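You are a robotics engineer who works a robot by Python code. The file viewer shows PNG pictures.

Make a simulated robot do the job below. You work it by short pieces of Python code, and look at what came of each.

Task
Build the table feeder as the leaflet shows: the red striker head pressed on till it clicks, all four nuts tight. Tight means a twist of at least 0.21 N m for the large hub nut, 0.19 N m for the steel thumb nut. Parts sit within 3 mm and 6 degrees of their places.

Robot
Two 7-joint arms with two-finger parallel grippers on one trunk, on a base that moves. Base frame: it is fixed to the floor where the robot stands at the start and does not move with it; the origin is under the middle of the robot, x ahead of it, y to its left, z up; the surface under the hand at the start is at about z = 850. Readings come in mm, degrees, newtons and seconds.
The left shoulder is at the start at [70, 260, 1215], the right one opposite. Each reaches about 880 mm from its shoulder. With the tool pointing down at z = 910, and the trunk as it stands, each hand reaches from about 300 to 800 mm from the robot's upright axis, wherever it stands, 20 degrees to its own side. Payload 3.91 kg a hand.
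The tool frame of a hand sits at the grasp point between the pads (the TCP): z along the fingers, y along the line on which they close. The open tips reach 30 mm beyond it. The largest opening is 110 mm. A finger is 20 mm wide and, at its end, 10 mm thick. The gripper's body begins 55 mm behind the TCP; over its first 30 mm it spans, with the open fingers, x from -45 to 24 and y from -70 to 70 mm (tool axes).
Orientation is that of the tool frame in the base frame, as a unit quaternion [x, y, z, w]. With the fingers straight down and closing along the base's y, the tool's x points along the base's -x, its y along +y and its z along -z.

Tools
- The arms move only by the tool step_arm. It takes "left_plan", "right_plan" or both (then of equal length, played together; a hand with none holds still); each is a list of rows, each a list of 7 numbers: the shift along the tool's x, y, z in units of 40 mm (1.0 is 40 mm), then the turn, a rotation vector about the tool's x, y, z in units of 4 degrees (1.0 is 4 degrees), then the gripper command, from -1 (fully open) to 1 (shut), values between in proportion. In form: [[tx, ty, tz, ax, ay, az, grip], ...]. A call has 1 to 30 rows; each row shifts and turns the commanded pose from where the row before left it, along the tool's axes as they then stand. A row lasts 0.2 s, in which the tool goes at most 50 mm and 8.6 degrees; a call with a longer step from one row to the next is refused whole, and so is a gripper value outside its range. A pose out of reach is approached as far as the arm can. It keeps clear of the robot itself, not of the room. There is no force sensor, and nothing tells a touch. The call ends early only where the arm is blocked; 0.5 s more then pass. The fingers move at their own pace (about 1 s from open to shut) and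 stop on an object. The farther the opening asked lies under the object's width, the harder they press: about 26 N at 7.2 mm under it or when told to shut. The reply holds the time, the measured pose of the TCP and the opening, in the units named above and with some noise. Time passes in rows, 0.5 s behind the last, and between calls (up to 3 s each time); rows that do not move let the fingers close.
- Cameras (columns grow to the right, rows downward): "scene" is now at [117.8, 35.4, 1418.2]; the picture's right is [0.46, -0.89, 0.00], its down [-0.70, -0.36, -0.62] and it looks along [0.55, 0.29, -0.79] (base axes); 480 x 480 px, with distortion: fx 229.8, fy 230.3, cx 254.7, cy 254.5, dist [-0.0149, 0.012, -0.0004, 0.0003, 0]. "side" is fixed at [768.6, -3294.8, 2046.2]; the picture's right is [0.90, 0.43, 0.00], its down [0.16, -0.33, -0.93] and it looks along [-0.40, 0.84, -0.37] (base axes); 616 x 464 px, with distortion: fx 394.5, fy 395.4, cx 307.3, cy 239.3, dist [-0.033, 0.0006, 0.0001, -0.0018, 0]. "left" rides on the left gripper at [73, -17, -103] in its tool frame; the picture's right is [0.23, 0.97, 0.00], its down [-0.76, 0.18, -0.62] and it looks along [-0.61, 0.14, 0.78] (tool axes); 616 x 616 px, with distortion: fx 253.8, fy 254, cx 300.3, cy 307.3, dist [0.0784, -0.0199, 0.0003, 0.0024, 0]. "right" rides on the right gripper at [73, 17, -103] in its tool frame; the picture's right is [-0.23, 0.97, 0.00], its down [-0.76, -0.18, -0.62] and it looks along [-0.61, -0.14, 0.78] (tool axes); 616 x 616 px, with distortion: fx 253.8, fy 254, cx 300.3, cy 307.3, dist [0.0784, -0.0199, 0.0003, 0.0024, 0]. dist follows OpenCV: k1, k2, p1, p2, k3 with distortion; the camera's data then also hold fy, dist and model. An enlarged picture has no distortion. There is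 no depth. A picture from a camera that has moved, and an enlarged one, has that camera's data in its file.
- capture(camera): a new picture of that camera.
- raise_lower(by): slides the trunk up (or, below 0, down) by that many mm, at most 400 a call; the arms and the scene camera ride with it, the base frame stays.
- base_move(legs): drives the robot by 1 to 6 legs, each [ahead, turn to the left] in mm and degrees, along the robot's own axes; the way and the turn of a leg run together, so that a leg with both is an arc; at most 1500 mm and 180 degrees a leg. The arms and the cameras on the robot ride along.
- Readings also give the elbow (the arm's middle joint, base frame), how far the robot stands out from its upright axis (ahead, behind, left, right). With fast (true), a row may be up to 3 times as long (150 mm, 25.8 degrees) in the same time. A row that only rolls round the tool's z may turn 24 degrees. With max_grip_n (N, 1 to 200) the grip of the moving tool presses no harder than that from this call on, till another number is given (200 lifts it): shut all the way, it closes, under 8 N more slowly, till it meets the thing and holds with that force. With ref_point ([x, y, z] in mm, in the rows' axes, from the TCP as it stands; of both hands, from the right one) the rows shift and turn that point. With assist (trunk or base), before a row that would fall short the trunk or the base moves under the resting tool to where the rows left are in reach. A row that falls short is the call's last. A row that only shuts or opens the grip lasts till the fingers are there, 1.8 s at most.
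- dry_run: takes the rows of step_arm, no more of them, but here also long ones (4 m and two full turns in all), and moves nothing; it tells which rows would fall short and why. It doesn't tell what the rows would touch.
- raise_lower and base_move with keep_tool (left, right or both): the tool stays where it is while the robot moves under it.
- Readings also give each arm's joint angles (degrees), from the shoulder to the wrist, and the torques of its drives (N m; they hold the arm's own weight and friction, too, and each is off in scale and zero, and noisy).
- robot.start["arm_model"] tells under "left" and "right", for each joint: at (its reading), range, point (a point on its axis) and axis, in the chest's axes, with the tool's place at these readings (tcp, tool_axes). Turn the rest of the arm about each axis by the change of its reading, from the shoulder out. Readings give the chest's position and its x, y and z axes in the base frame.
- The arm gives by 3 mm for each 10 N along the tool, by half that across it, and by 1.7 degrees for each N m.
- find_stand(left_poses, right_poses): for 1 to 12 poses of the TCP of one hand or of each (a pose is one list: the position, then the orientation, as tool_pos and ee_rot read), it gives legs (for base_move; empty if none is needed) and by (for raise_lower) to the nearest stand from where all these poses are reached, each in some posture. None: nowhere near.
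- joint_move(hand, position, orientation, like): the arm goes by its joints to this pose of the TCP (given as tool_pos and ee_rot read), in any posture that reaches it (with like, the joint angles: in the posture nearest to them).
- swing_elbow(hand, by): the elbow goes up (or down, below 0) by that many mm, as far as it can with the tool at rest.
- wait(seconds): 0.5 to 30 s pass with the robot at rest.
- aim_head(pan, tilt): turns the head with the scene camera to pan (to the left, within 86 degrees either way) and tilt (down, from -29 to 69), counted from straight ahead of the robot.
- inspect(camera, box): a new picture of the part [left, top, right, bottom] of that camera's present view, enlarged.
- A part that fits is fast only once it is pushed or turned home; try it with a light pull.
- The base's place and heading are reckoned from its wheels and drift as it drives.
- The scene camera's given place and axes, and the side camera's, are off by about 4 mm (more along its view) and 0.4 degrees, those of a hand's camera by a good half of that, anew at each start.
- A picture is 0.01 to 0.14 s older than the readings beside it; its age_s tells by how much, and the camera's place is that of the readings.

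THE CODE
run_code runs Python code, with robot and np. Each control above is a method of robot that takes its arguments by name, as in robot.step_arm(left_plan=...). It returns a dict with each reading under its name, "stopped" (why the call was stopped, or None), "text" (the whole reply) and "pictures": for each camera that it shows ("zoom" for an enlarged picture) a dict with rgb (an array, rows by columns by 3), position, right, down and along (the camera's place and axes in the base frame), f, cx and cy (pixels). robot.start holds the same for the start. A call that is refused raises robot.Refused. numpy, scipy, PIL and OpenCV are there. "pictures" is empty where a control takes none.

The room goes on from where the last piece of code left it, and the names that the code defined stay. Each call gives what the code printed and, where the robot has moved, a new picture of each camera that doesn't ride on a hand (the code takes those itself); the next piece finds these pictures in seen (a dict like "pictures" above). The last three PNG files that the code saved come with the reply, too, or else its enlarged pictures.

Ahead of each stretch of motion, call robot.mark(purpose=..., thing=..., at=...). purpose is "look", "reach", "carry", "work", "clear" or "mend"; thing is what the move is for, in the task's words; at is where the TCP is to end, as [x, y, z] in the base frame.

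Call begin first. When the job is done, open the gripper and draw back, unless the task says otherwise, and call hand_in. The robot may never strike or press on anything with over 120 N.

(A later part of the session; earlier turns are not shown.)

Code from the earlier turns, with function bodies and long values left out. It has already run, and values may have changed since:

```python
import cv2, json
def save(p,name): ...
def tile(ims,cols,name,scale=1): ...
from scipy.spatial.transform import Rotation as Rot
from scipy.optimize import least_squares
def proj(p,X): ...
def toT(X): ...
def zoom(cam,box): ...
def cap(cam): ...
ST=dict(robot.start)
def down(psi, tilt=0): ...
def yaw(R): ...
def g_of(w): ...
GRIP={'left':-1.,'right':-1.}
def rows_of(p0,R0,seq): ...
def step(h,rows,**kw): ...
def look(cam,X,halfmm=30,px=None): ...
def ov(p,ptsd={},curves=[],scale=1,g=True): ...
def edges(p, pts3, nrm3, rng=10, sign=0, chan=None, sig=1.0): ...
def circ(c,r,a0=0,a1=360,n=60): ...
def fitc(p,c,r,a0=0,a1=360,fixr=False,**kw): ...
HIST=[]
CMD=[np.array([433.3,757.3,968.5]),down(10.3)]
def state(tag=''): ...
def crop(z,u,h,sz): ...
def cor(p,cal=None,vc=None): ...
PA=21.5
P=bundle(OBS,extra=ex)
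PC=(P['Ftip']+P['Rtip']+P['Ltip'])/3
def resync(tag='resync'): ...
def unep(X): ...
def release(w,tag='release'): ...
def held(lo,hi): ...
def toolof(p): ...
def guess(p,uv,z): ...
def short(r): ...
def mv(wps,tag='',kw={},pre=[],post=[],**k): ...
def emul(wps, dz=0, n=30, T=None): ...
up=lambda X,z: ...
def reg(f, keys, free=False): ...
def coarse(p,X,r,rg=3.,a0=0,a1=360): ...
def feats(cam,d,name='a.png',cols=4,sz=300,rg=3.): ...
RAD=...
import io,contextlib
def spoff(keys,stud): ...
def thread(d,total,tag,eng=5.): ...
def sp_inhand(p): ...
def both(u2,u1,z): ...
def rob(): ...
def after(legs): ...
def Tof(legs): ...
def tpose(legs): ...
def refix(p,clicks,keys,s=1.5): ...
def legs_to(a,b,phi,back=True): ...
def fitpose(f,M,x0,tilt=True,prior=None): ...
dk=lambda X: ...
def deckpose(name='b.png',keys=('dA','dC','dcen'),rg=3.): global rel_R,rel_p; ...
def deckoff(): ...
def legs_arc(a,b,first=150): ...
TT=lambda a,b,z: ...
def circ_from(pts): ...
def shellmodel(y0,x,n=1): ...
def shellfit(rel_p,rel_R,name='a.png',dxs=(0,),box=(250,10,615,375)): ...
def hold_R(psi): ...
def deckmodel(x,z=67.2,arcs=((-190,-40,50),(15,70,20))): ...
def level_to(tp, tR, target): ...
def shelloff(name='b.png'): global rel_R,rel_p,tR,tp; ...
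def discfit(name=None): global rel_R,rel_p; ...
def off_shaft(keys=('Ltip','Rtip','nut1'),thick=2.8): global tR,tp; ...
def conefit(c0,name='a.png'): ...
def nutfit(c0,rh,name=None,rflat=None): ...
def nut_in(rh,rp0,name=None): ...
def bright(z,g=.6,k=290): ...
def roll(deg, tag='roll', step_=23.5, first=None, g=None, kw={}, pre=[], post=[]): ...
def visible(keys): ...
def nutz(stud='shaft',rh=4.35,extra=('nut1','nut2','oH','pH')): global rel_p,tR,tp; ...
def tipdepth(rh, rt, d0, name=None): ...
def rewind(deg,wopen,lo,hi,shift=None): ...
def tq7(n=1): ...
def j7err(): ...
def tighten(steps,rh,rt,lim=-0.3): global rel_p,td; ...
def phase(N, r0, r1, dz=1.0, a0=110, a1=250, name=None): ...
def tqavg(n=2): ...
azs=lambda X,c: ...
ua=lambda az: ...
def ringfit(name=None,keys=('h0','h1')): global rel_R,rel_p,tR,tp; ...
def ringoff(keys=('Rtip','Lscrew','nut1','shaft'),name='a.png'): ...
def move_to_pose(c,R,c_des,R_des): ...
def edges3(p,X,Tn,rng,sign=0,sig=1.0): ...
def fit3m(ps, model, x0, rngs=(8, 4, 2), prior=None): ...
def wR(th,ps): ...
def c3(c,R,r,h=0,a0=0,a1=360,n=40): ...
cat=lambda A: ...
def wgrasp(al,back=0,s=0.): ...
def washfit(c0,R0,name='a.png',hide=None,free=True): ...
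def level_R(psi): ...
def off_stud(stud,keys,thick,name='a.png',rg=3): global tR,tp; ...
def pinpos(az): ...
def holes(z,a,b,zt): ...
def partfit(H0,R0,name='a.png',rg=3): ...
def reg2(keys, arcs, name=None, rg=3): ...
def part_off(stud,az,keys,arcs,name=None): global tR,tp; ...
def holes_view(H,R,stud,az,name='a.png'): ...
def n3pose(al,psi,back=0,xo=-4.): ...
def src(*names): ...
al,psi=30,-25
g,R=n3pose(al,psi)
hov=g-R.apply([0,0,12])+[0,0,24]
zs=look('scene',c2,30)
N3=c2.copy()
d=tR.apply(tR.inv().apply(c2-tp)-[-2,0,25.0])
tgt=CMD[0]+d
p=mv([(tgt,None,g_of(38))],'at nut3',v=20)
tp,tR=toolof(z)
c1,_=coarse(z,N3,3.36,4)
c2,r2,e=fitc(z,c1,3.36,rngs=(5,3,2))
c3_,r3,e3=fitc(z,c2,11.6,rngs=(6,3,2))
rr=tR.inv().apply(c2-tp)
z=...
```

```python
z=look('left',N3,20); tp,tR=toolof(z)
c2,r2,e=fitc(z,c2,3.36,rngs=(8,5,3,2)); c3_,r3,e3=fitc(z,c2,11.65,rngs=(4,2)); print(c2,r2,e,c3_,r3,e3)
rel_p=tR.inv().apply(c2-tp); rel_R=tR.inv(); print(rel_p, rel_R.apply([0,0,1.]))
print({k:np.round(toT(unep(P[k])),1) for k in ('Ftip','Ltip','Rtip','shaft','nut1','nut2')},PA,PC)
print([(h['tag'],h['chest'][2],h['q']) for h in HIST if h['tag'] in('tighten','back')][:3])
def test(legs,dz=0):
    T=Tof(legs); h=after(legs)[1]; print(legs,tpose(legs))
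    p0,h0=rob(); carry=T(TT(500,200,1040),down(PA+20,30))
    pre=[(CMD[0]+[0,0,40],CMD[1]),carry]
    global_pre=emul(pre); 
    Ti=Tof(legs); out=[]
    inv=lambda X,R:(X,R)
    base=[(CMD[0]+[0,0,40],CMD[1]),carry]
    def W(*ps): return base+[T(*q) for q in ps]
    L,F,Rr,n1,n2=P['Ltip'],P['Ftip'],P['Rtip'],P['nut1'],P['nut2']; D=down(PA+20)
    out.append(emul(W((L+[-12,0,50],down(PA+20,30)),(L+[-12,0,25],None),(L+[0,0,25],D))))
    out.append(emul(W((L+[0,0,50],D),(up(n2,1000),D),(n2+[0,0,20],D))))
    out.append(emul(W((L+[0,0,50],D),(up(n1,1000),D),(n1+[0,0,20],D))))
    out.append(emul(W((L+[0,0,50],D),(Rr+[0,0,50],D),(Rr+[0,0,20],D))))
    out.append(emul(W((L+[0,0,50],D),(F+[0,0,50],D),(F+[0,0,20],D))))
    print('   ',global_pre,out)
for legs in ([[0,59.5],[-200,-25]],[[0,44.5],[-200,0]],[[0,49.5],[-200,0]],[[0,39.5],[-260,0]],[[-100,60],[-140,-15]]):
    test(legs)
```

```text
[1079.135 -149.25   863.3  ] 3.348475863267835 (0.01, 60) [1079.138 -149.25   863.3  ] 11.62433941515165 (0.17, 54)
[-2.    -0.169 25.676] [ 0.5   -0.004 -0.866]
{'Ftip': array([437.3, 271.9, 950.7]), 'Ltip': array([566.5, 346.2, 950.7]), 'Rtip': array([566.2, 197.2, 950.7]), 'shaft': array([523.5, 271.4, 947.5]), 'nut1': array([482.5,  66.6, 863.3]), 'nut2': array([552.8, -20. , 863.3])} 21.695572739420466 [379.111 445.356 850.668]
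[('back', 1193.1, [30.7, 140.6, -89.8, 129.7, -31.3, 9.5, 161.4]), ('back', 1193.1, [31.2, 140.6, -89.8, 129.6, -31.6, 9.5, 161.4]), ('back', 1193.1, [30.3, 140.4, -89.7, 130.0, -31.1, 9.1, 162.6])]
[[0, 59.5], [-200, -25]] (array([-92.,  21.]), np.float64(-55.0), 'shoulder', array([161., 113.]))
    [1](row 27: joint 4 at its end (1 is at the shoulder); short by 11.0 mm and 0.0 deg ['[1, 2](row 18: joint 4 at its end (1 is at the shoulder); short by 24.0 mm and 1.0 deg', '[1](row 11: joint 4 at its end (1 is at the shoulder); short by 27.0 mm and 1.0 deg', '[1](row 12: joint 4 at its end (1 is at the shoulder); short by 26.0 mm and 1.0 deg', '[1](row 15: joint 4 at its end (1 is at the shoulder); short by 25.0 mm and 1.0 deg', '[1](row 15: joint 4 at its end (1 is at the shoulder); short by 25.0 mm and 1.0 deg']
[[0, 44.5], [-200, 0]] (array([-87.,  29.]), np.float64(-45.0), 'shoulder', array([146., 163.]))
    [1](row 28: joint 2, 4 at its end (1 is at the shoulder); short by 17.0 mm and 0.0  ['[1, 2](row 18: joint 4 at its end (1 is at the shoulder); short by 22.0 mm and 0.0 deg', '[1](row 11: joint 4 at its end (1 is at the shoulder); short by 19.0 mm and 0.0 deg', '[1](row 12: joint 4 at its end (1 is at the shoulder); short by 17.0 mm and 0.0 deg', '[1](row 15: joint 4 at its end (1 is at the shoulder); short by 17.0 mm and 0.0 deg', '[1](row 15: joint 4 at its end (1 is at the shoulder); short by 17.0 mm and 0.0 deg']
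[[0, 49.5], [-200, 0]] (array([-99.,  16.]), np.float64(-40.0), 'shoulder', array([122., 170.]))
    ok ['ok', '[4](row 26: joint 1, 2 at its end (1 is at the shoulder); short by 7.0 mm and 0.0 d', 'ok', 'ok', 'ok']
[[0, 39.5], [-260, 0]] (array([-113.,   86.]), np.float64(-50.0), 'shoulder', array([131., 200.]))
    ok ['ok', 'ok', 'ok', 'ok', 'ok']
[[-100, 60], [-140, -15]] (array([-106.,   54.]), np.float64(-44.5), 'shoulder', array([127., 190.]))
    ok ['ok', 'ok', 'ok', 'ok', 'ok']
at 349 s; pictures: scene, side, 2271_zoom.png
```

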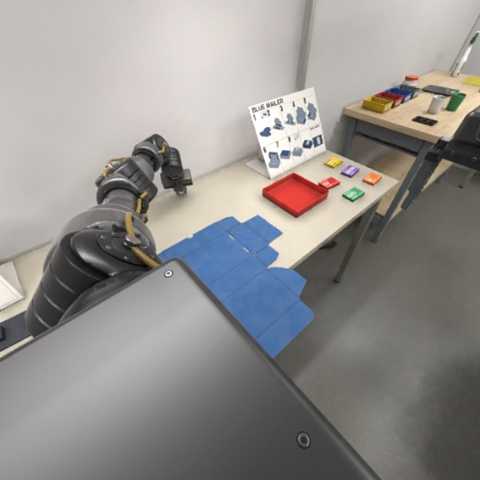

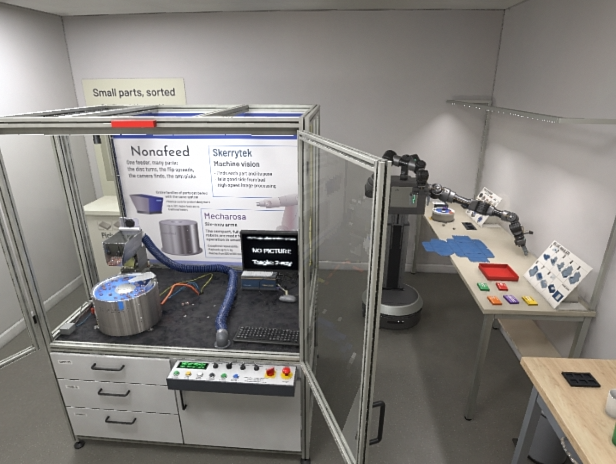

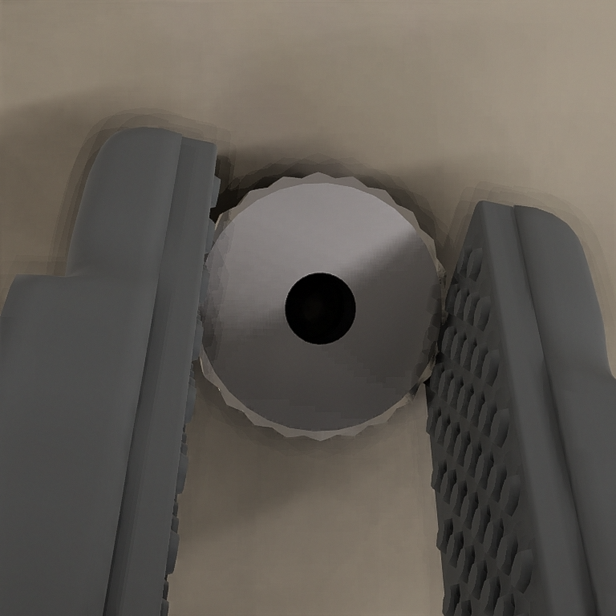

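```python
def test(legs,c=(555,265,1030)):
    T=Tof(legs); print(legs,tpose(legs))
    carry=T(TT(*c),down(PA+20,30)); out=[]
    base=[(CMD[0]+[-10,0,40],CMD[1]),carry]
    def W(*ps): return base+[T(*q) for q in ps]
    L,F,Rr,n1,n2=P['Ltip'],P['Ftip'],P['Rtip'],P['nut1'],P['nut2']; D=down(PA+20)
    out.append(emul(W((L+[-12,0,50],down(PA+20,30)),(L+[-12,0,25],None),(L+[0,0,25],D))))
    out.append(emul(W((L+[0,0,50],D),(up(n2,1000),D),(n2+[0,0,20],D))))
    out.append(emul(W((L+[0,0,50],D),(up(n1,1000),D),(n1+[0,0,20],D))))
    out.append(emul(W((L+[0,0,50],D),(Rr+[0,0,50],D),(Rr+[0,0,20],D))))
    out.append(emul(W((L+[0,0,50],D),(F+[0,0,50],D),(F+[0,0,20],D))))
    print('   ',out)
for legs in ([[0,38],[-275,0]],[[0,38],[-245,0]],[[0,38],[-305,0]],[[0,41],[-275,0]],[[0,35],[-275,0]],[[0,41],[-305,0]],[[0,35],[-245,0]]):
    test(legs)
print(robot.start.keys()); print({k:v for k,v in ST.items() if 'stand' in k or 'out' in k})
```

```text
[[0, 38], [-275, 0]] (array([-117.,  103.]), np.float64(-51.5), 'shoulder', array([130., 209.]))
    ['ok', 'ok', 'ok', 'ok', 'ok']
[[0, 38], [-245, 0]] (array([-98.,  79.]), np.float64(-51.5), 'shoulder', array([149., 186.]))
    ['ok', 'ok', 'ok', 'ok', 'ok']
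[[0, 38], [-305, 0]] (array([-136.,  126.]), np.float64(-51.5), 'shoulder', array([112., 233.]))
    ['ok', '[4](row 25: joint 1, 2 at its end (1 is at the shoulder); short by 5.0 mm and 0.0 d', 'ok', 'ok', 'ok']
[[0, 41], [-275, 0]] (array([-128.,   93.]), np.float64(-48.5), 'shoulder', array([113., 213.]))
    ['ok', 'ok', 'ok', 'ok', 'ok']
[[0, 35], [-275, 0]] (array([-105.,  111.]), np.float64(-54.5), 'shoulder', array([147., 205.]))
    ['ok', 'ok', 'ok', 'ok', 'ok']
[[0, 41], [-305, 0]] (array([-148.,  116.]), np.float64(-48.5), 'shoulder', array([ 93., 235.]))
    ['ok', '[4](row 26: joint 1, 2 at its end (1 is at the shoulder); short by 29.0 mm and 0.0 ', 'ok', 'ok', 'ok']
[[0, 35], [-245, 0]] (array([-88.,  87.]), np.float64(-54.5), 'shoulder', array([164., 180.]))
    ['ok', 'ok', 'ok', 'ok', 'ok']
dict_keys(['stopped', 'text', 'time_s', 'left_tool_pos', 'left_ee_rot', 'left_width', 'left_joint angles', 'left_joint torques', 'left_elbow', 'right_tool_pos', 'right_ee_rot', 'right_width', 'right_joint angles', 'right_joint torques', 'right_elbow', 'trunk travel left (down, up)', 'robot x, y, heading', 'stands out', 'chest position', 'chest axes', 'head pan, tilt', 'pictures', 'arm_model'])
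{'stands out': [501.0, 284.0, 922.0, 326.0], "left joints allow a turn about the tool's z of": [140.0, -360.0], 'left hand out of reach, approached as far as the arm can': 'row 5 (row 5: joint 2, 5 at its end (1 is at the shoulder); short by 23.0 mm and 0.0 degrees)'}
at 349 s; pictures: scene, side
```

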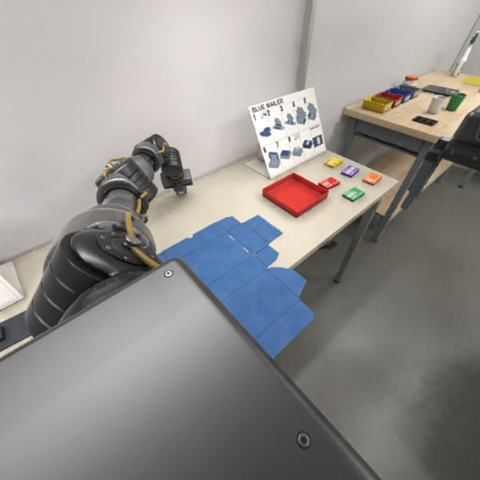

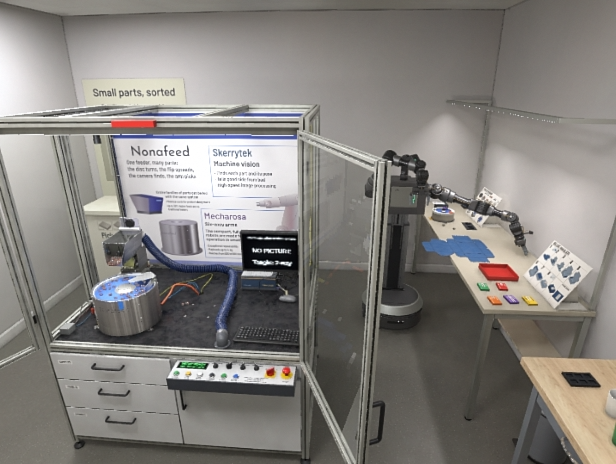

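```python
legs=[[0,37.5],[-260,0]]; T=Tof(legs)
carry=T(TT(560,290,1025),down(PA+20,30)); print(carry[0],toT(unep(carry[0])))
robot.mark(purpose='carry',thing='steel thumb nut',at=[float(x) for x in P['Ltip']+[-9,-8,29]])
p=mv([(CMD[0]+[-8,0,60],None),carry],'carry nut3',blend=45)
tp,tR=toolof(p); c0=tp+tR.apply(rel_p); z=look('left',c0,20); save(ov(z,{},[circ(c0,3.35)[0],circ(c0,11.63)[0]],1.2,False),'a.png')
print(ST['stands out'])
```

```text
[ 780.622  -75.96  1025.   ] [ 702.581 -361.362 1025.   ]
carry nut3 t 351.8 cmd [ 780.6  -76.  1025. ] 4.2 | read-cmd [-0.  -1.  -0.3] [ 0.21  0.1  -0.11] | cam-cmd [ 1.6 -1.8  0.8] [ 0.2   0.1  -0.03] | w 23.5 
    q [16.5, 119.7, -43.9, 132.7, -59.3, -23.8, 11.7] tq [3.23, 16.55, 5.7, -1.02, -0.26, -0.36, -0.1] chest z 1233.5
[501.0, 284.0, 683.0, 326.0]
at 352 s; pictures: scene, side, a.png
```

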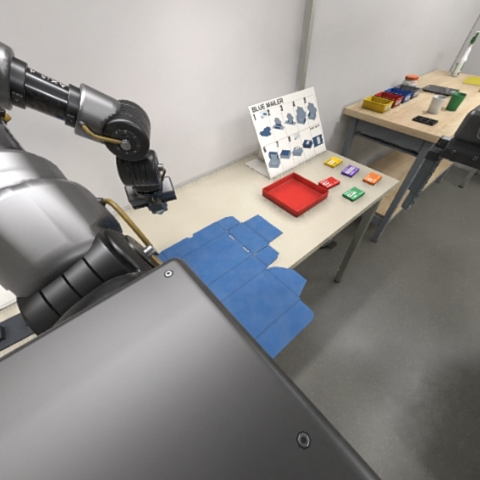

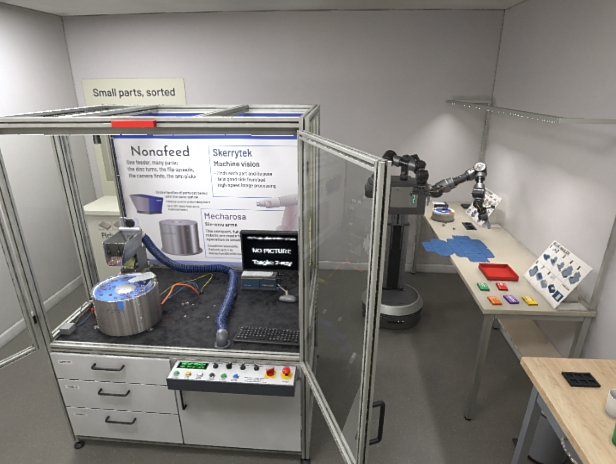

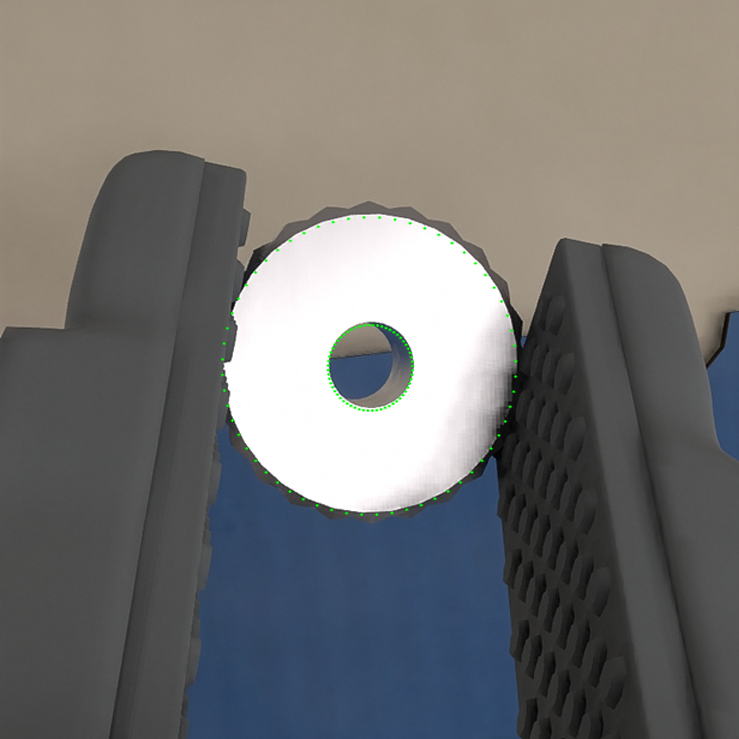

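```python
ST.update(robot.base_move(legs=legs)); p=resync('after base')
save(ov(p,{k:P[k] for k in ('Ftip','Ltip','Rtip','shaft','nut1','nut2','Lscrew')},[],1.5),'a.png')
```

```text
robot [-139.7, 44.3, -30.7] T [-114.   93.] stop None
after base t 355.6 cmd [ 413.3  471.  1024.8] 40.6 | read-cmd [-0.1 -0.   1. ] [0.   0.03 0.01] | cam-cmd [0.1 0.  0.8] [-0.   -0.03 -0.01] | w 23.5 
    q [16.5, 119.7, -43.9, 132.7, -59.2, -23.8, 11.6] tq [3.43, 17.41, 5.64, -1.43, -0.45, -0.4, 0.03] chest z 1233.8
at 356 s; pictures: scene, side, a.png
```

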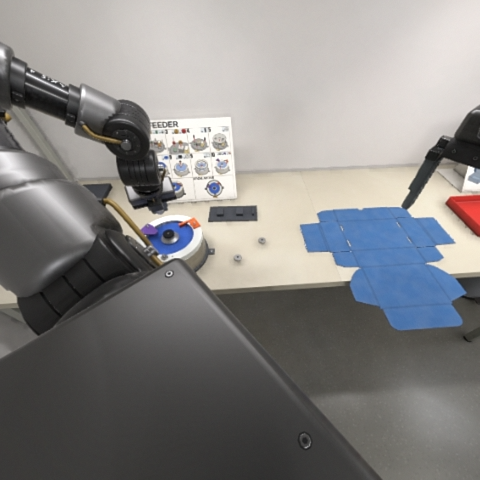

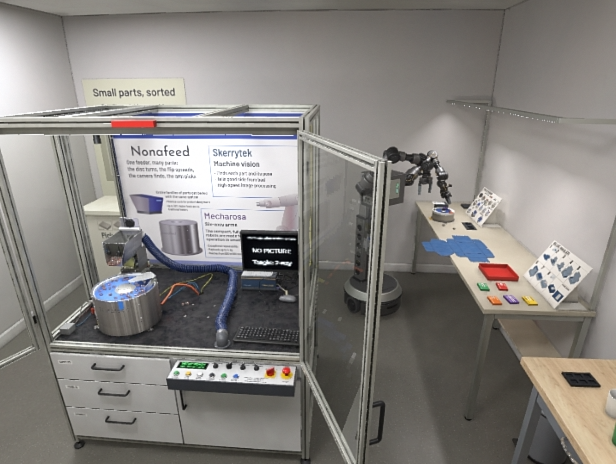

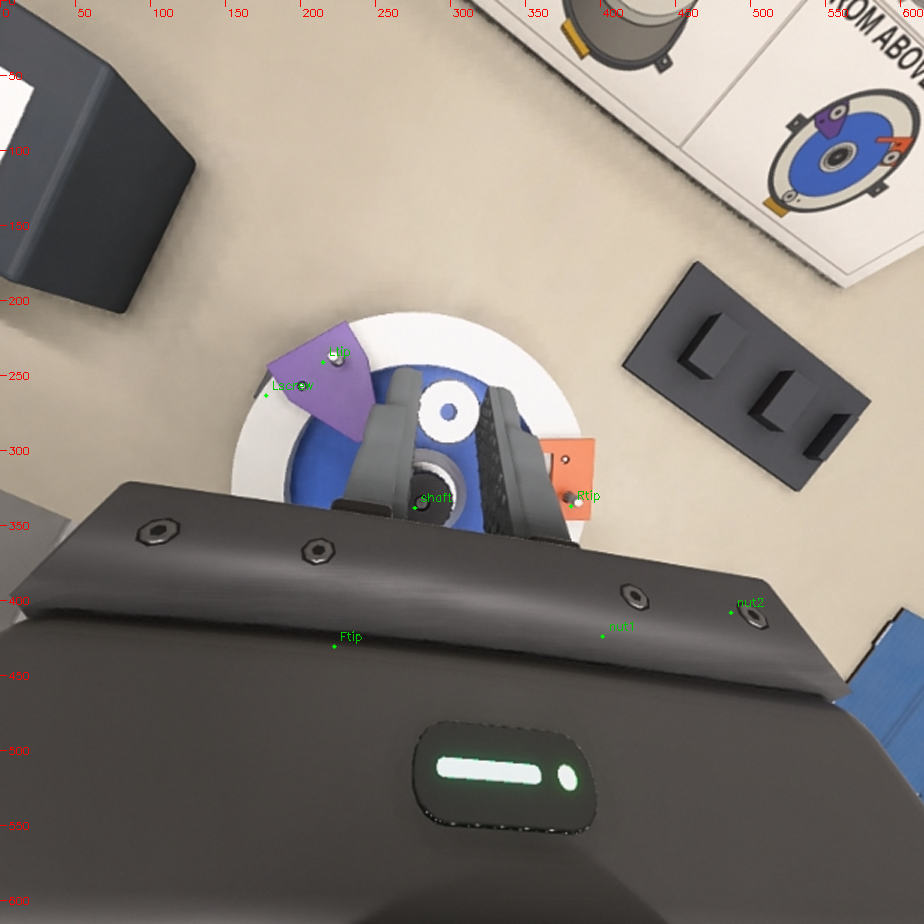

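```python
print(ST['right_tool_pos'])
f=refix(p,{'Ltip':(332,355),'shaft':(422,502),'Rtip':(577,502)},['Ltip','Rtip','shaft'])
z1=zoom('left',[490,40,616,166]); z2=look('scene',TT(850,230,905),170)
tile([z1,cv2.resize(z2['rgb'],(616,616))],2,'b.png')
tp,tR=toolof(p); c0=tp+tR.apply(rel_p); z=look('left',c0,16); tp,tR=toolof(z)
Rof=lambda x:Rot.from_rotvec(np.radians([x[3],x[4],0]))
def model(x,i=0):
    R=Rof(x); y0=yaw(tR); return cat([c3(x[:3],R,3.35),c3(x[:3],R,11.63,0,y0-60,y0+60),c3(x[:3],R,11.63,0,y0+120,y0+240),c3(x[:3],R,3.35,-12.6,y0-140,y0-50,20)])
x,e=fit3m([z],model,np.r_[c0,0,0],rngs=(5,3,2)); print(x,e,tR.inv().apply(x[:3]-tp))
save(ov(z,{},[model(x)[0]],1.4,False),'c.png')
```

```text
[279.2, -143.0, 1256.3]
EP [-2.64 -0.04 -0.36] view [-0.   -0.    0.   -0.    0.    0.07] res [0.1 0.4 0.3]
['Ltip', 'Rtip', 'shaft']
EP [-2.61 -0.64 -0.3 ] view [ 0.03  0.01 -0.   -0.    0.   -0.17] res [0.6 0.9 2.2]
[ 421.832  478.693 1002.518    0.327   -0.086] (0.02, 120) [-1.64  -0.185 25.524]
at 356 s; pictures: a.png, b.png, c.png
```

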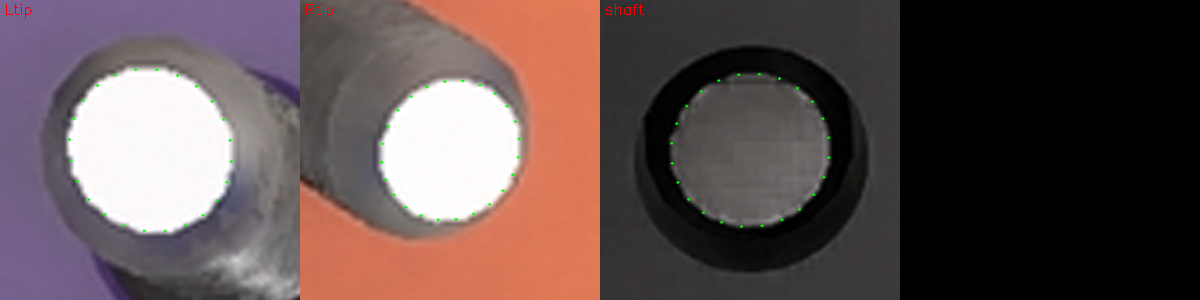

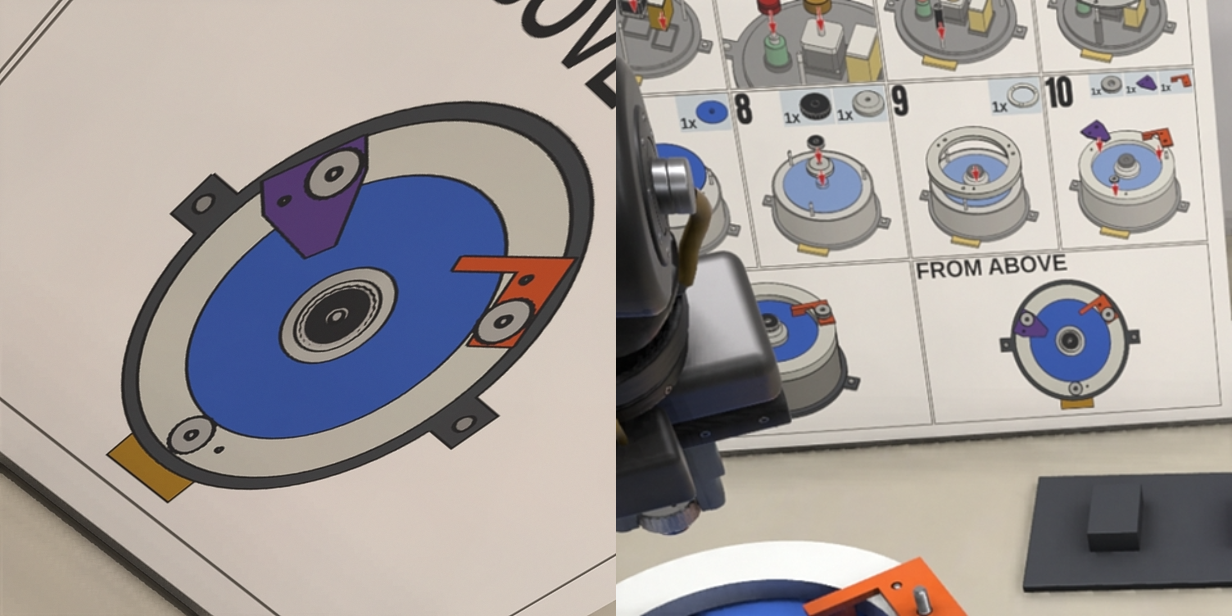

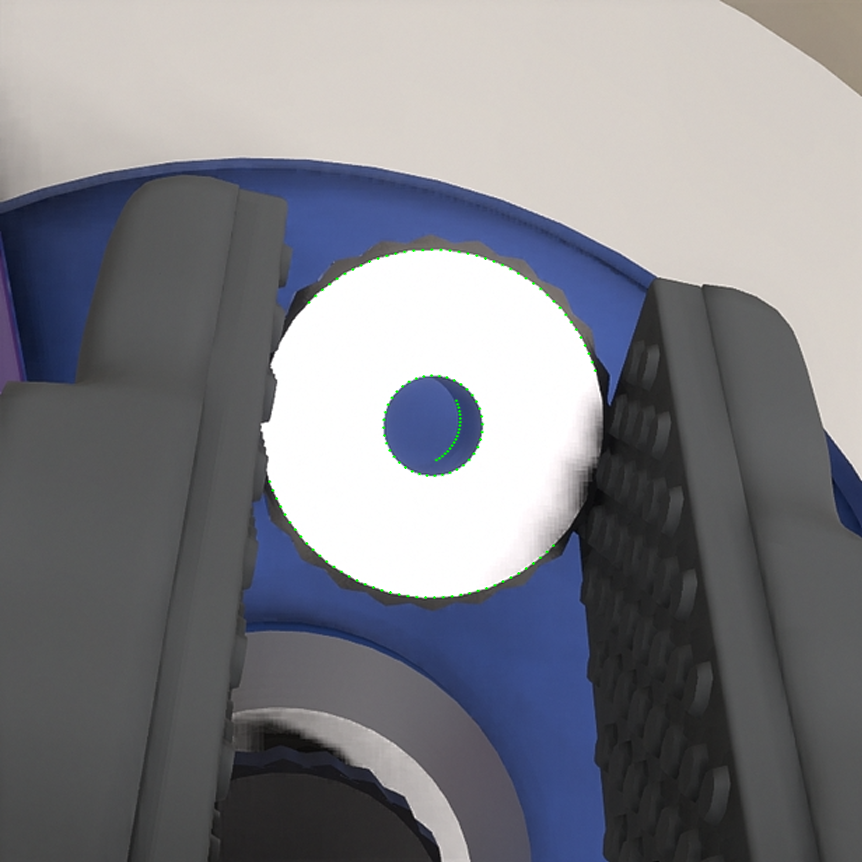

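```python
rel_p=tR.inv().apply(x[:3]-tp); rel_R=tR.inv()*Rof(x); TH_N=12.6
c=tp+tR.apply(rel_p); des=P['Ltip']+[0,0,TH_N+4.5]
tgt=CMD[0]+(des-c); print(tgt)
robot.mark(purpose='carry',thing='steel thumb nut',at=[float(v) for v in tgt-[0,0,12]])
p=mv([(tgt+[0,0,20],None),(tgt,None)],'hover L',v=30,blend=12)
tp,tR=toolof(p); c0=tp+tR.apply(rel_p); z=look('left',c0,16)
tile([ov(p,{k:P[k] for k in ('Ftip','Ltip','Rtip','shaft','nut1','nut2','Lscrew')},[],1,False),ov(z,{},[circ(c0,3.35)[0],circ(P['Ltip'],1.98)[0]],1,False)],2,'a.png')
```

```text
[388.581 522.014 990.054]
hover L t 357.0 cmd [388.6 522.  990.1] 40.6 | read-cmd [-1.9  0.5  1.5] [-0.16 -0.15 -0.05] | cam-cmd [-4.5  1.8  2.1] [-0.07 -0.13 -0.  ] | w 23.5 
    q [27.4, 121.2, -66.5, 129.4, -45.2, -28.3, -2.9] tq [0.35, 16.93, 5.28, -0.15, -0.06, -0.49, -0.06] chest z 1234.3
at 357 s; pictures: scene, side, a.png
```

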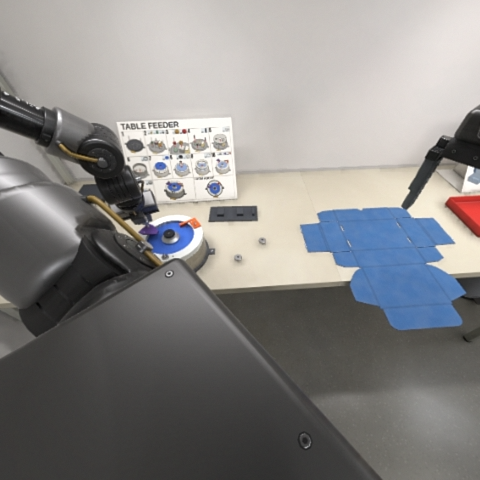

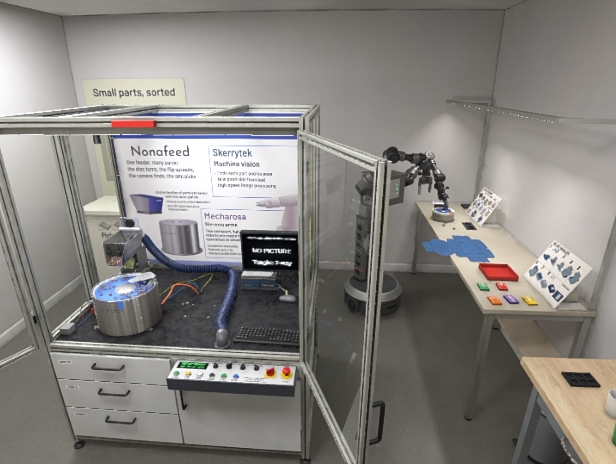

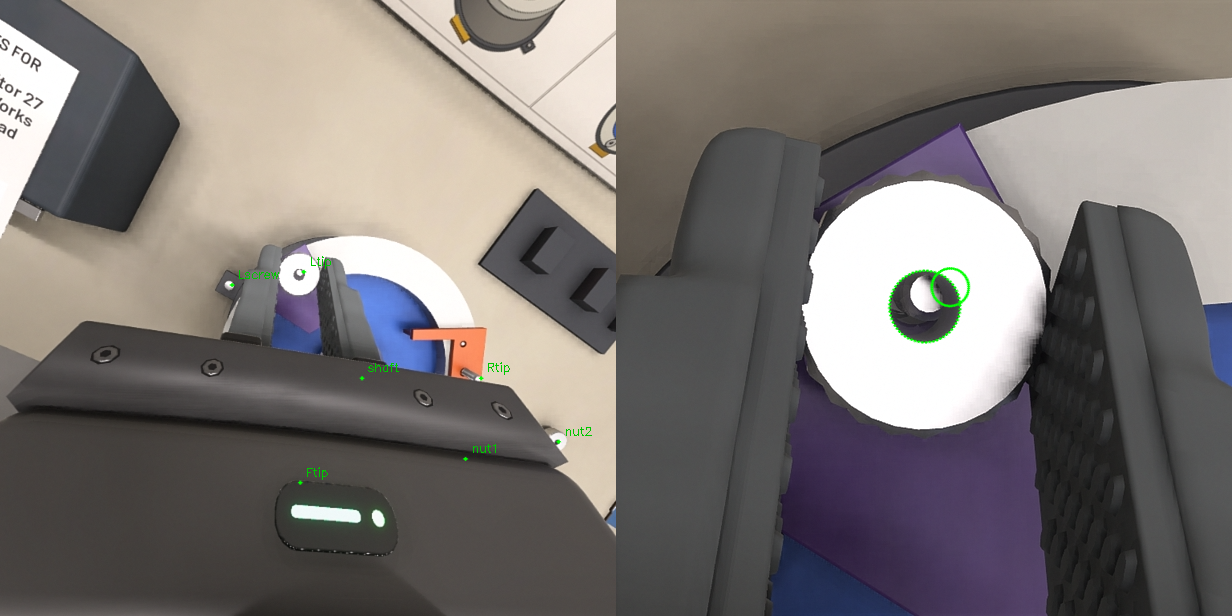

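```python
def nutpose(name=None,slant=True):
    p=cap('left'); tp,tR=toolof(p); c0=tp+tR.apply(rel_p); z=look('left',c0,15); y0=yaw(tR)
    def model(x,i=0):
        R=Rof(x); return cat([c3(x[:3],R,3.35),c3(x[:3],R,11.63,0,y0-55,y0+55),c3(x[:3],R,11.63,0,y0+125,y0+235)])
    rv0=np.degrees(np.cross([0,0,1.],(tR*rel_R).apply([0,0,1.])))[:2]
    x,e=fit3m([z],model,np.r_[c0,rv0],rngs=(6,3,2),prior=lambda y:(y[3:]-rv0)*1.0)
    print('nut top',np.round(x,2),e,'in tool',np.round(tR.inv().apply(x[:3]-tp),2))
    if name: save(ov(z,{},[model(x)[0]],1.3,False),name)
    return x,z,tp,tR
def tipfit(z,X0,top,name=None):
    # the part of the stud's flat tip that shows through the hole
    pc=cor(z); im=z['rgb'].astype(float).mean(2); H=proj(pc,circ(top,3.35,n=80)[0]); Hb=proj(pc,circ(top-[0,0,min(TH_N,top[2]-X0[2])],3.35,n=80)[0])
    inside=lambda u:np.array([min(cv2.pointPolygonTest(H.astype(np.float32),tuple(map(float,q)),True),cv2.pointPolygonTest(Hb.astype(np.float32),tuple(map(float,q)),True)) for q in u])
    x=np.array(X0[:2],float)
    for rg in (8,5,3,2):
        X,N=circ([x[0],x[1],X0[2]],1.98,n=60); e,n,ok=edges(z,X,N,rg,sign=-1,chan=[1,1,1]); ok&=inside(e)>3
        f=lambda y:((proj(pc,circ([y[0],y[1],X0[2]],1.98,n=60)[0])-e)*n).sum(1)[ok]
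        s=least_squares(f,x,loss='cauchy',f_scale=1); x=s.x
    c=np.r_[x,X0[2]]; print('tip',np.round(c,2),ok.sum(),round(float(np.median(np.abs(s.fun))),2),'tip - nut axis',np.round(c-top,2))
    if name: save(ov(crop(z,proj(pc,top)[0],70,600),{},[circ(top,3.35)[0],circ(c,1.98)[0]],1,False),name)
    return c
x,z,tp,tR=nutpose()
g0=guess(z,[308+(928-924)*16/15,308+(293-308)*16/15],P['Ltip'][2]); c=tipfit(z,g0,x[:3],'b.png')
f=feats('left',{k:(P[k],)+RAD[k] for k in ('Rtip','Lscrew','nut2')},rg=4)
f['Ltip']=(z,proj(cor(z),c)[0],c,1.98); reg(f,['Ltip','Rtip','Lscrew','nut2'])
x,z,tp,tR=nutpose(); c=tipfit(z,P['Ltip'],x[:3],'b.png')
```

```text
nut top [392.48 531.41 969.13   0.16  -0.16] (0.23, 122) in tool [-1.68 -0.17 25.59]
tip [394.88 530.57 950.67] 34 0.01 tip - nut axis [  2.4   -0.84 -18.46]
Rtip [449.09 391.16 950.67] d [-1.87  0.35] r 1.98 (0.02, 46) score 2.83
Lscrew [339.04 555.71 857.39] d [-2.39  1.15] r 4.03 (0.23, 60) score 3.53
nut2 [515.87 183.58 863.27] d [-1.5  -0.03] r 3.32 (0.19, 60) score 3.57
view [-0.01  0.02 -0.04  2.26 -0.99 -0.78] res [0.6 0.3 0.8 0.4]
nut top [394.75 530.41 968.34   0.15  -0.17] (0.23, 122) in tool [-1.68 -0.18 25.6 ]
tip [397.09 529.63 950.67] 34 0.01 tip - nut axis [  2.35  -0.78 -17.67]
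at 357 s; pictures: a.png, b.png
```

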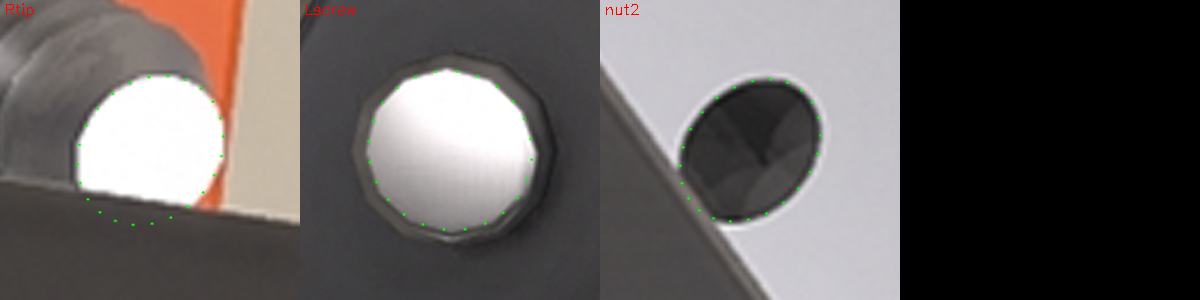

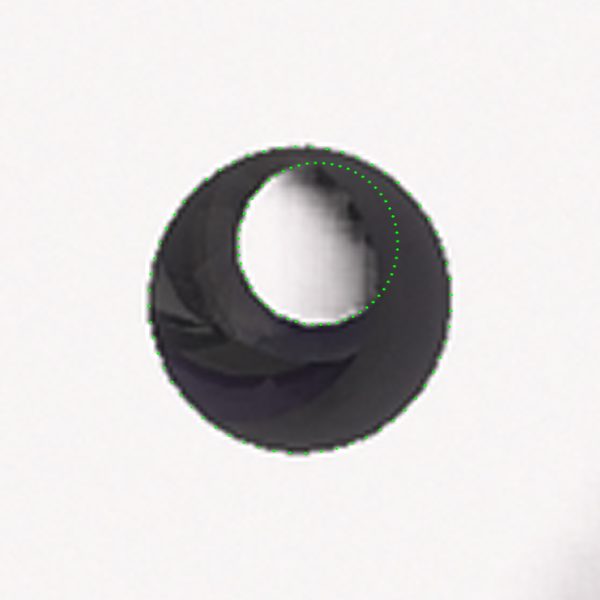

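```python
p=mv([(CMD[0]+[2.2,-0.75,-3.2],None)],'align',v=10)
def meas(stud,keys,name='b.png',rg=4):
    global x,z,tp,tR,c
    x,z,tp,tR=nutpose()
    f=feats('left',{k:(P[k],)+RAD[k] for k in keys},rg=rg) if False else None
    b=io.StringIO()
    with contextlib.redirect_stdout(b):
        f=feats('left',{k:(P[k],)+RAD[k] for k in keys},rg=rg); reg(f,list(keys)); x,z,tp,tR=nutpose(); c=tipfit(z,P[stud],x[:3])
        f[stud]=(z,proj(cor(z),c)[0],c,1.98)
    reg(f,[stud]+list(keys)); x,z,tp,tR=nutpose(); c=tipfit(z,P[stud],x[:3],name); return c-x[:3]
d=meas('Ltip',['Lscrew','nut2'])
```

```text
align t 357.9 cmd [390.8 521.3 986.9] 40.6 | read-cmd [-3.1  0.7 -0.1] [-0.16 -0.15 -0.05] | cam-cmd [-3.8  0.6  1.7] [-0.07 -0.06  0.05] | w 23.5 
    q [27.1, 120.5, -66.3, 129.1, -45.4, -28.6, -2.7] tq [1.65, 17.38, 5.81, -1.31, -0.05, -0.47, -0.14] chest z 1234.3
nut top [395.33 529.51 965.53   0.12  -0.11] (0.22, 117) in tool [-1.67 -0.18 25.59]
view [-0.04  0.   -0.09  1.15 -0.4  -0.94] res [0.3 0.5 0.2]
nut top [396.49 529.07 964.58   0.05  -0.09] (0.23, 117) in tool [-1.68 -0.18 25.59]
tip [397.08 529.66 950.67] 40 0.01 tip - nut axis [  0.58   0.58 -13.91]
at 358 s; pictures: scene, side, a.png, b.png
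```

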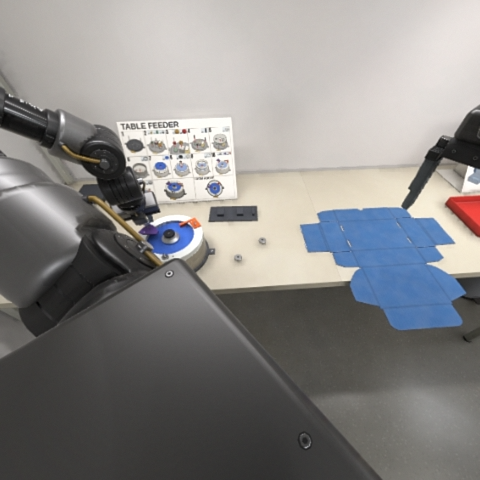

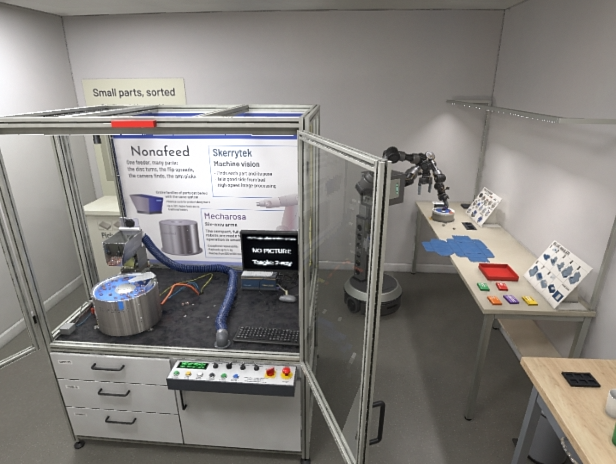

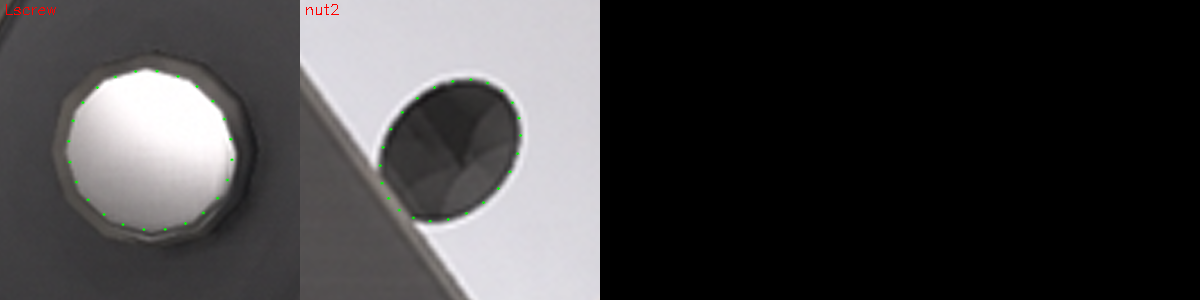

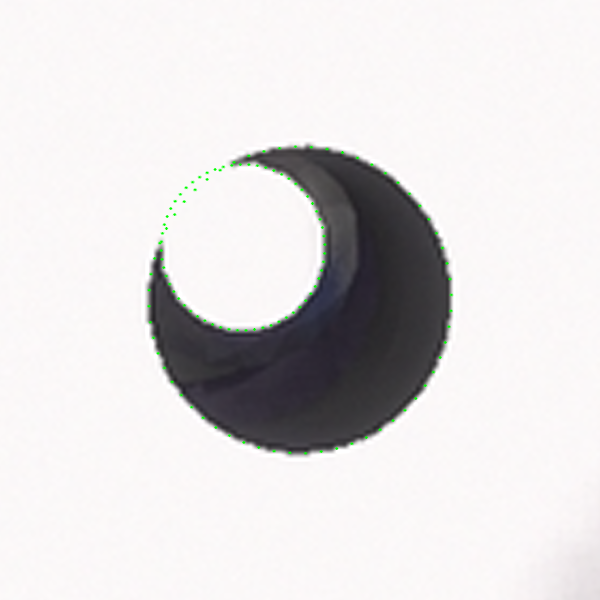

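```python
p=mv([(CMD[0]+[0.5,0.45,-1.2],None),(CMD[0]+[0.5,0.45,-5.2],None)],'insert',v=2.5,blend=0.3,ease=False)
d=meas('Ltip',['Lscrew','nut2'])
```

```text
insert t 358.9 cmd [391.3 521.7 981.7] 40.6 | read-cmd [-2.9  2.   1.5] [-0.2  -0.04 -0.04] | cam-cmd [-2.9  1.   1.6] [-0.12 -0.11  0.06] | w 23.5 
    q [27.2, 120.0, -67.0, 128.6, -44.8, -29.0, -3.2] tq [0.77, 16.89, 5.56, -0.76, -0.11, -0.58, 0.0] chest z 1234.3
nut top [396.75 530.28 960.26   0.14  -0.14] (0.02, 122) in tool [-1.67 -0.17 25.58]
view [-0.01  0.03 -0.09  0.56  0.    0.15] res [0.3 0.3 0.2]
nut top [397.31 530.27 960.42   0.12  -0.08] (0.14, 122) in tool [-1.66 -0.18 25.57]
tip [397.06 529.67 950.67] 60 0.24 tip - nut axis [-0.25 -0.59 -9.75]
at 359 s; pictures: scene, side, a.png, b.png
```

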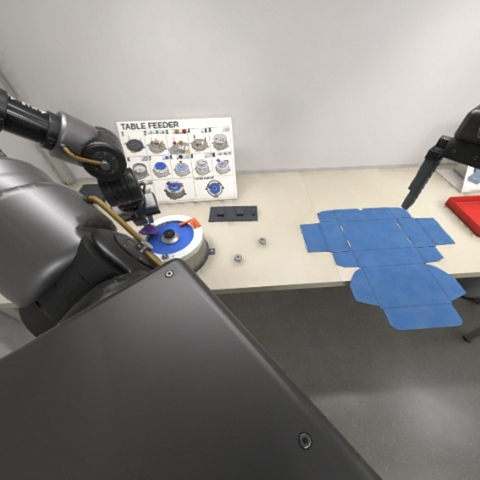

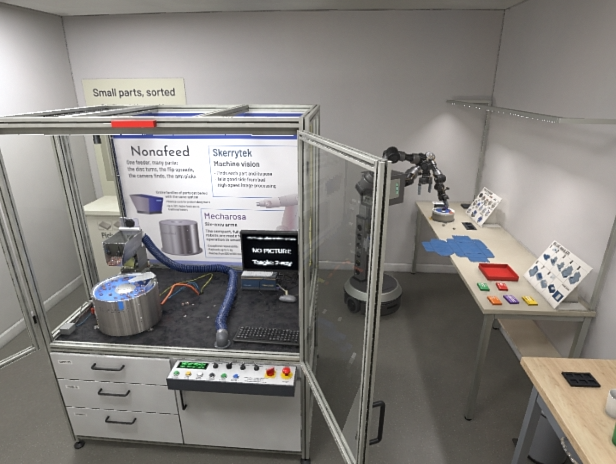

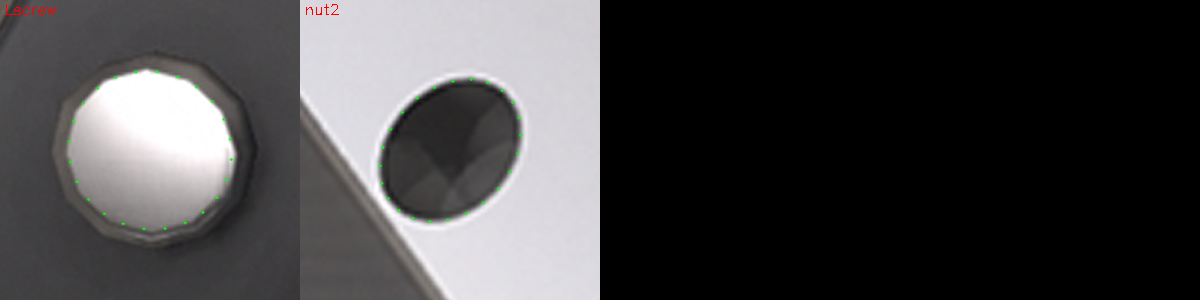

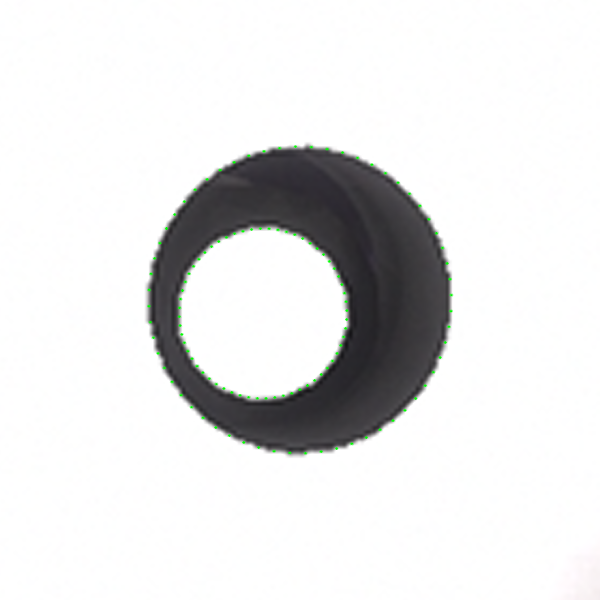

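```python
p=mv([(CMD[0]+[-0.15,-0.35,-5.0],None)],'insert',v=3,ease=False)
d=meas('Ltip',['Lscrew','nut2'])
```

```text
insert t 359.6 cmd [391.1 521.4 976.7] 40.6 | read-cmd [-2.4  1.2  2.1] [-0.16 -0.15 -0.05] | cam-cmd [-2.3  1.1  3.9] [-0.23 -0.2   0.06] | w 23.5 
    q [27.2, 119.4, -67.7, 128.4, -44.3, -29.6, -3.4] tq [0.47, 15.74, 3.88, -0.69, -0.25, -0.24, -0.17] chest z 1234.0
nut top [397.29 530.   957.51  -0.05  -0.19] (0.21, 122) in tool [-1.73 -0.17 25.65]
view [ 0.06  0.07 -0.11 -0.24 -0.31 -1.46] res [0.3 0.3 0.3]
nut top [397.05 529.7  956.05  -0.02  -0.17] (0.02, 122) in tool [-1.72 -0.16 25.65]
tip [397.06 529.68 950.67] 60 0.0 tip - nut axis [ 0.01 -0.02 -5.38]
at 360 s; pictures: scene, side, a.png, b.png
```

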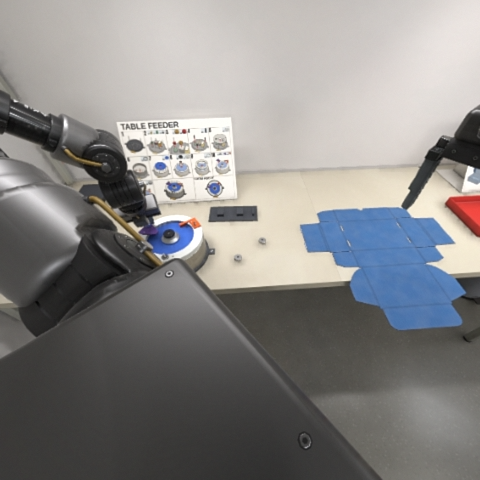

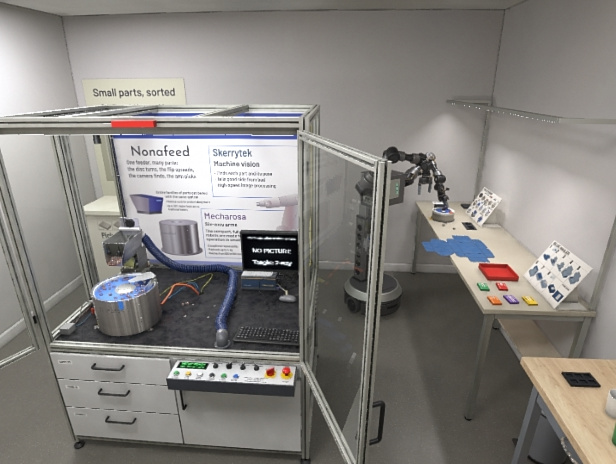

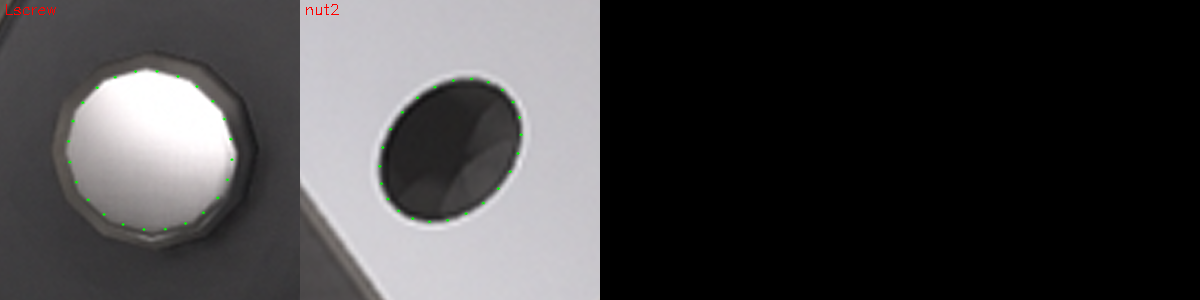

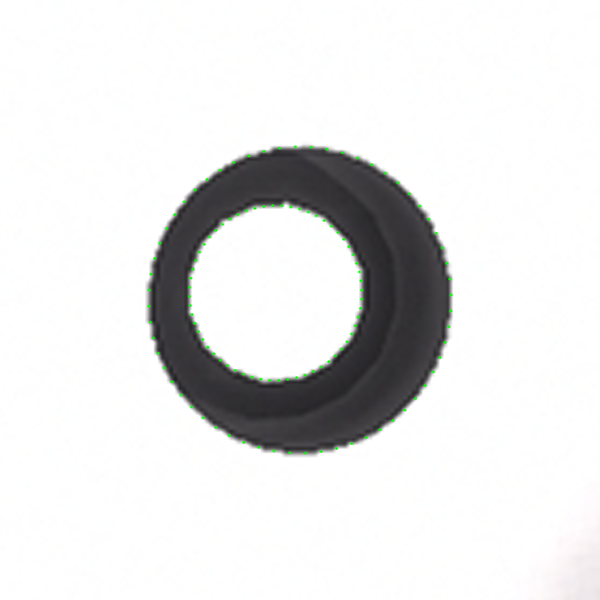

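```python
top=x[:3].copy(); delta=tp-CMD[0]; print(delta); delta=np.array([delta[0],delta[1],1.0])
robot.mark(purpose='work',thing='steel thumb nut',at=[float(v) for v in top+[0,0,24]])
release(41,'open')
x,z,tp,tR=nutpose(); c=tipfit(z,P['Ltip'],x[:3])
y0=yaw(CMD[1]); seq=[]; g=GRIP['left']; r0=np.array([-1.7,-0.17,25.6]); r1=np.array([0,0,24.5])
for k,(s,dy) in enumerate([(.15,1),(.40,3),(.65,6),(.87,11),(1.,18)]):
    R=down(y0+dy,30*(1-s)); seq.append((top-R.apply(r0+(r1-r0)*s)-delta,R,g))
pp,R=seq[-1][:2]
for a in (16,23,23,23,23,12): R=R*Rot.from_rotvec([0,0,-np.radians(a)]); seq.append((pp,R,g))
rows=rows_of(CMD[0],CMD[1],seq); rows=[[0. if abs(v)<1e-7 else v for v in r[:6]]+[r[6]] for r in rows]
print(np.round(rows,2)); t=robot.dry_run(left_plan=rows)['text']; print(t[:200]); assert 'every row' in t
r=step('left',rows); assert not(r['stopped'] or short(r)); CMD[0],CMD[1]=pp,R; p=state('upright')
z=look('left',top,25); tile([ov(p,{k:P[k] for k in ('Ftip','Ltip','Rtip','shaft','nut1','nut2','Lscrew','Rscrew')},[],1,False),ov(z,{},[circ(top,3.35)[0]],1,False)],2,'a.png')
```

```text
[-2.513  0.785  2.481]
open t 360.2 cmd [391.1 521.4 976.7] 40.6 | read-cmd [-2.6  2.5  0.6] [-0.23 -0.05  0.06] | cam-cmd [-3.8  2.5  1. ] [-0.1  -0.09  0.05] | w 41.3 
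    q [27.2, 119.3, -67.7, 128.4, -44.3, -29.8, -3.4] tq [1.37, 16.38, 4.71, -0.15, -0.04, -0.54, -0.1] chest z 1234.2
nut top [395.5  530.81 956.19   0.15  -0.06] (0.02, 122) in tool [-1.39  0.15 23.96]
tip [395.52 530.79 950.67] 59 0.15 tip - nut axis [ 0.02 -0.02 -5.53]
[[ 0.06  0.   -0.02  0.02 -1.11 -0.22  0.25]
 [ 0.07  0.    0.02  0.19 -1.87 -0.46  0.25]
 [ 0.07  0.    0.01  0.18 -1.87 -0.73  0.25]
 [ 0.06  0.    0.01  0.16 -1.65 -1.24  0.25]
 [ 0.04 -0.    0.    0.06 -0.97 -1.75  0.25]
 [ 0.    0.    0.    0.    0.   -4.    0.25]
 [ 0.    0.    0.    0.    0.   -5.75  0.25]
 [ 0.    0.    0.    0.    0.   -5.75  0.25]
 [ 0.    0.    0.    0.    0.   -5.75  0.25]
 [ 0.    0.    0.    0.    0.   -5.75  0.25]
 [ 0.    0.    0.    0.    0.   -3.    0.25]]
every row is in reach
upright t 362.9 cmd [399.6 528.9 979.6] 178.6 | read-cmd [-2.   2.9  0.4] [ 0.11 -0.12  0.39] | cam-cmd [-3.3  1.8  2.1] [ 0.06 -0.07  0.36] | w 41.3 
    q [38.5, 113.4, -63.6, 104.6, -63.7, 11.9, 118.6] tq [1.51, 16.06, 6.99, -1.32, -0.19, 0.09, -0.12] chest z 1234.3
at 363 s; pictures: scene, side, a.png
```

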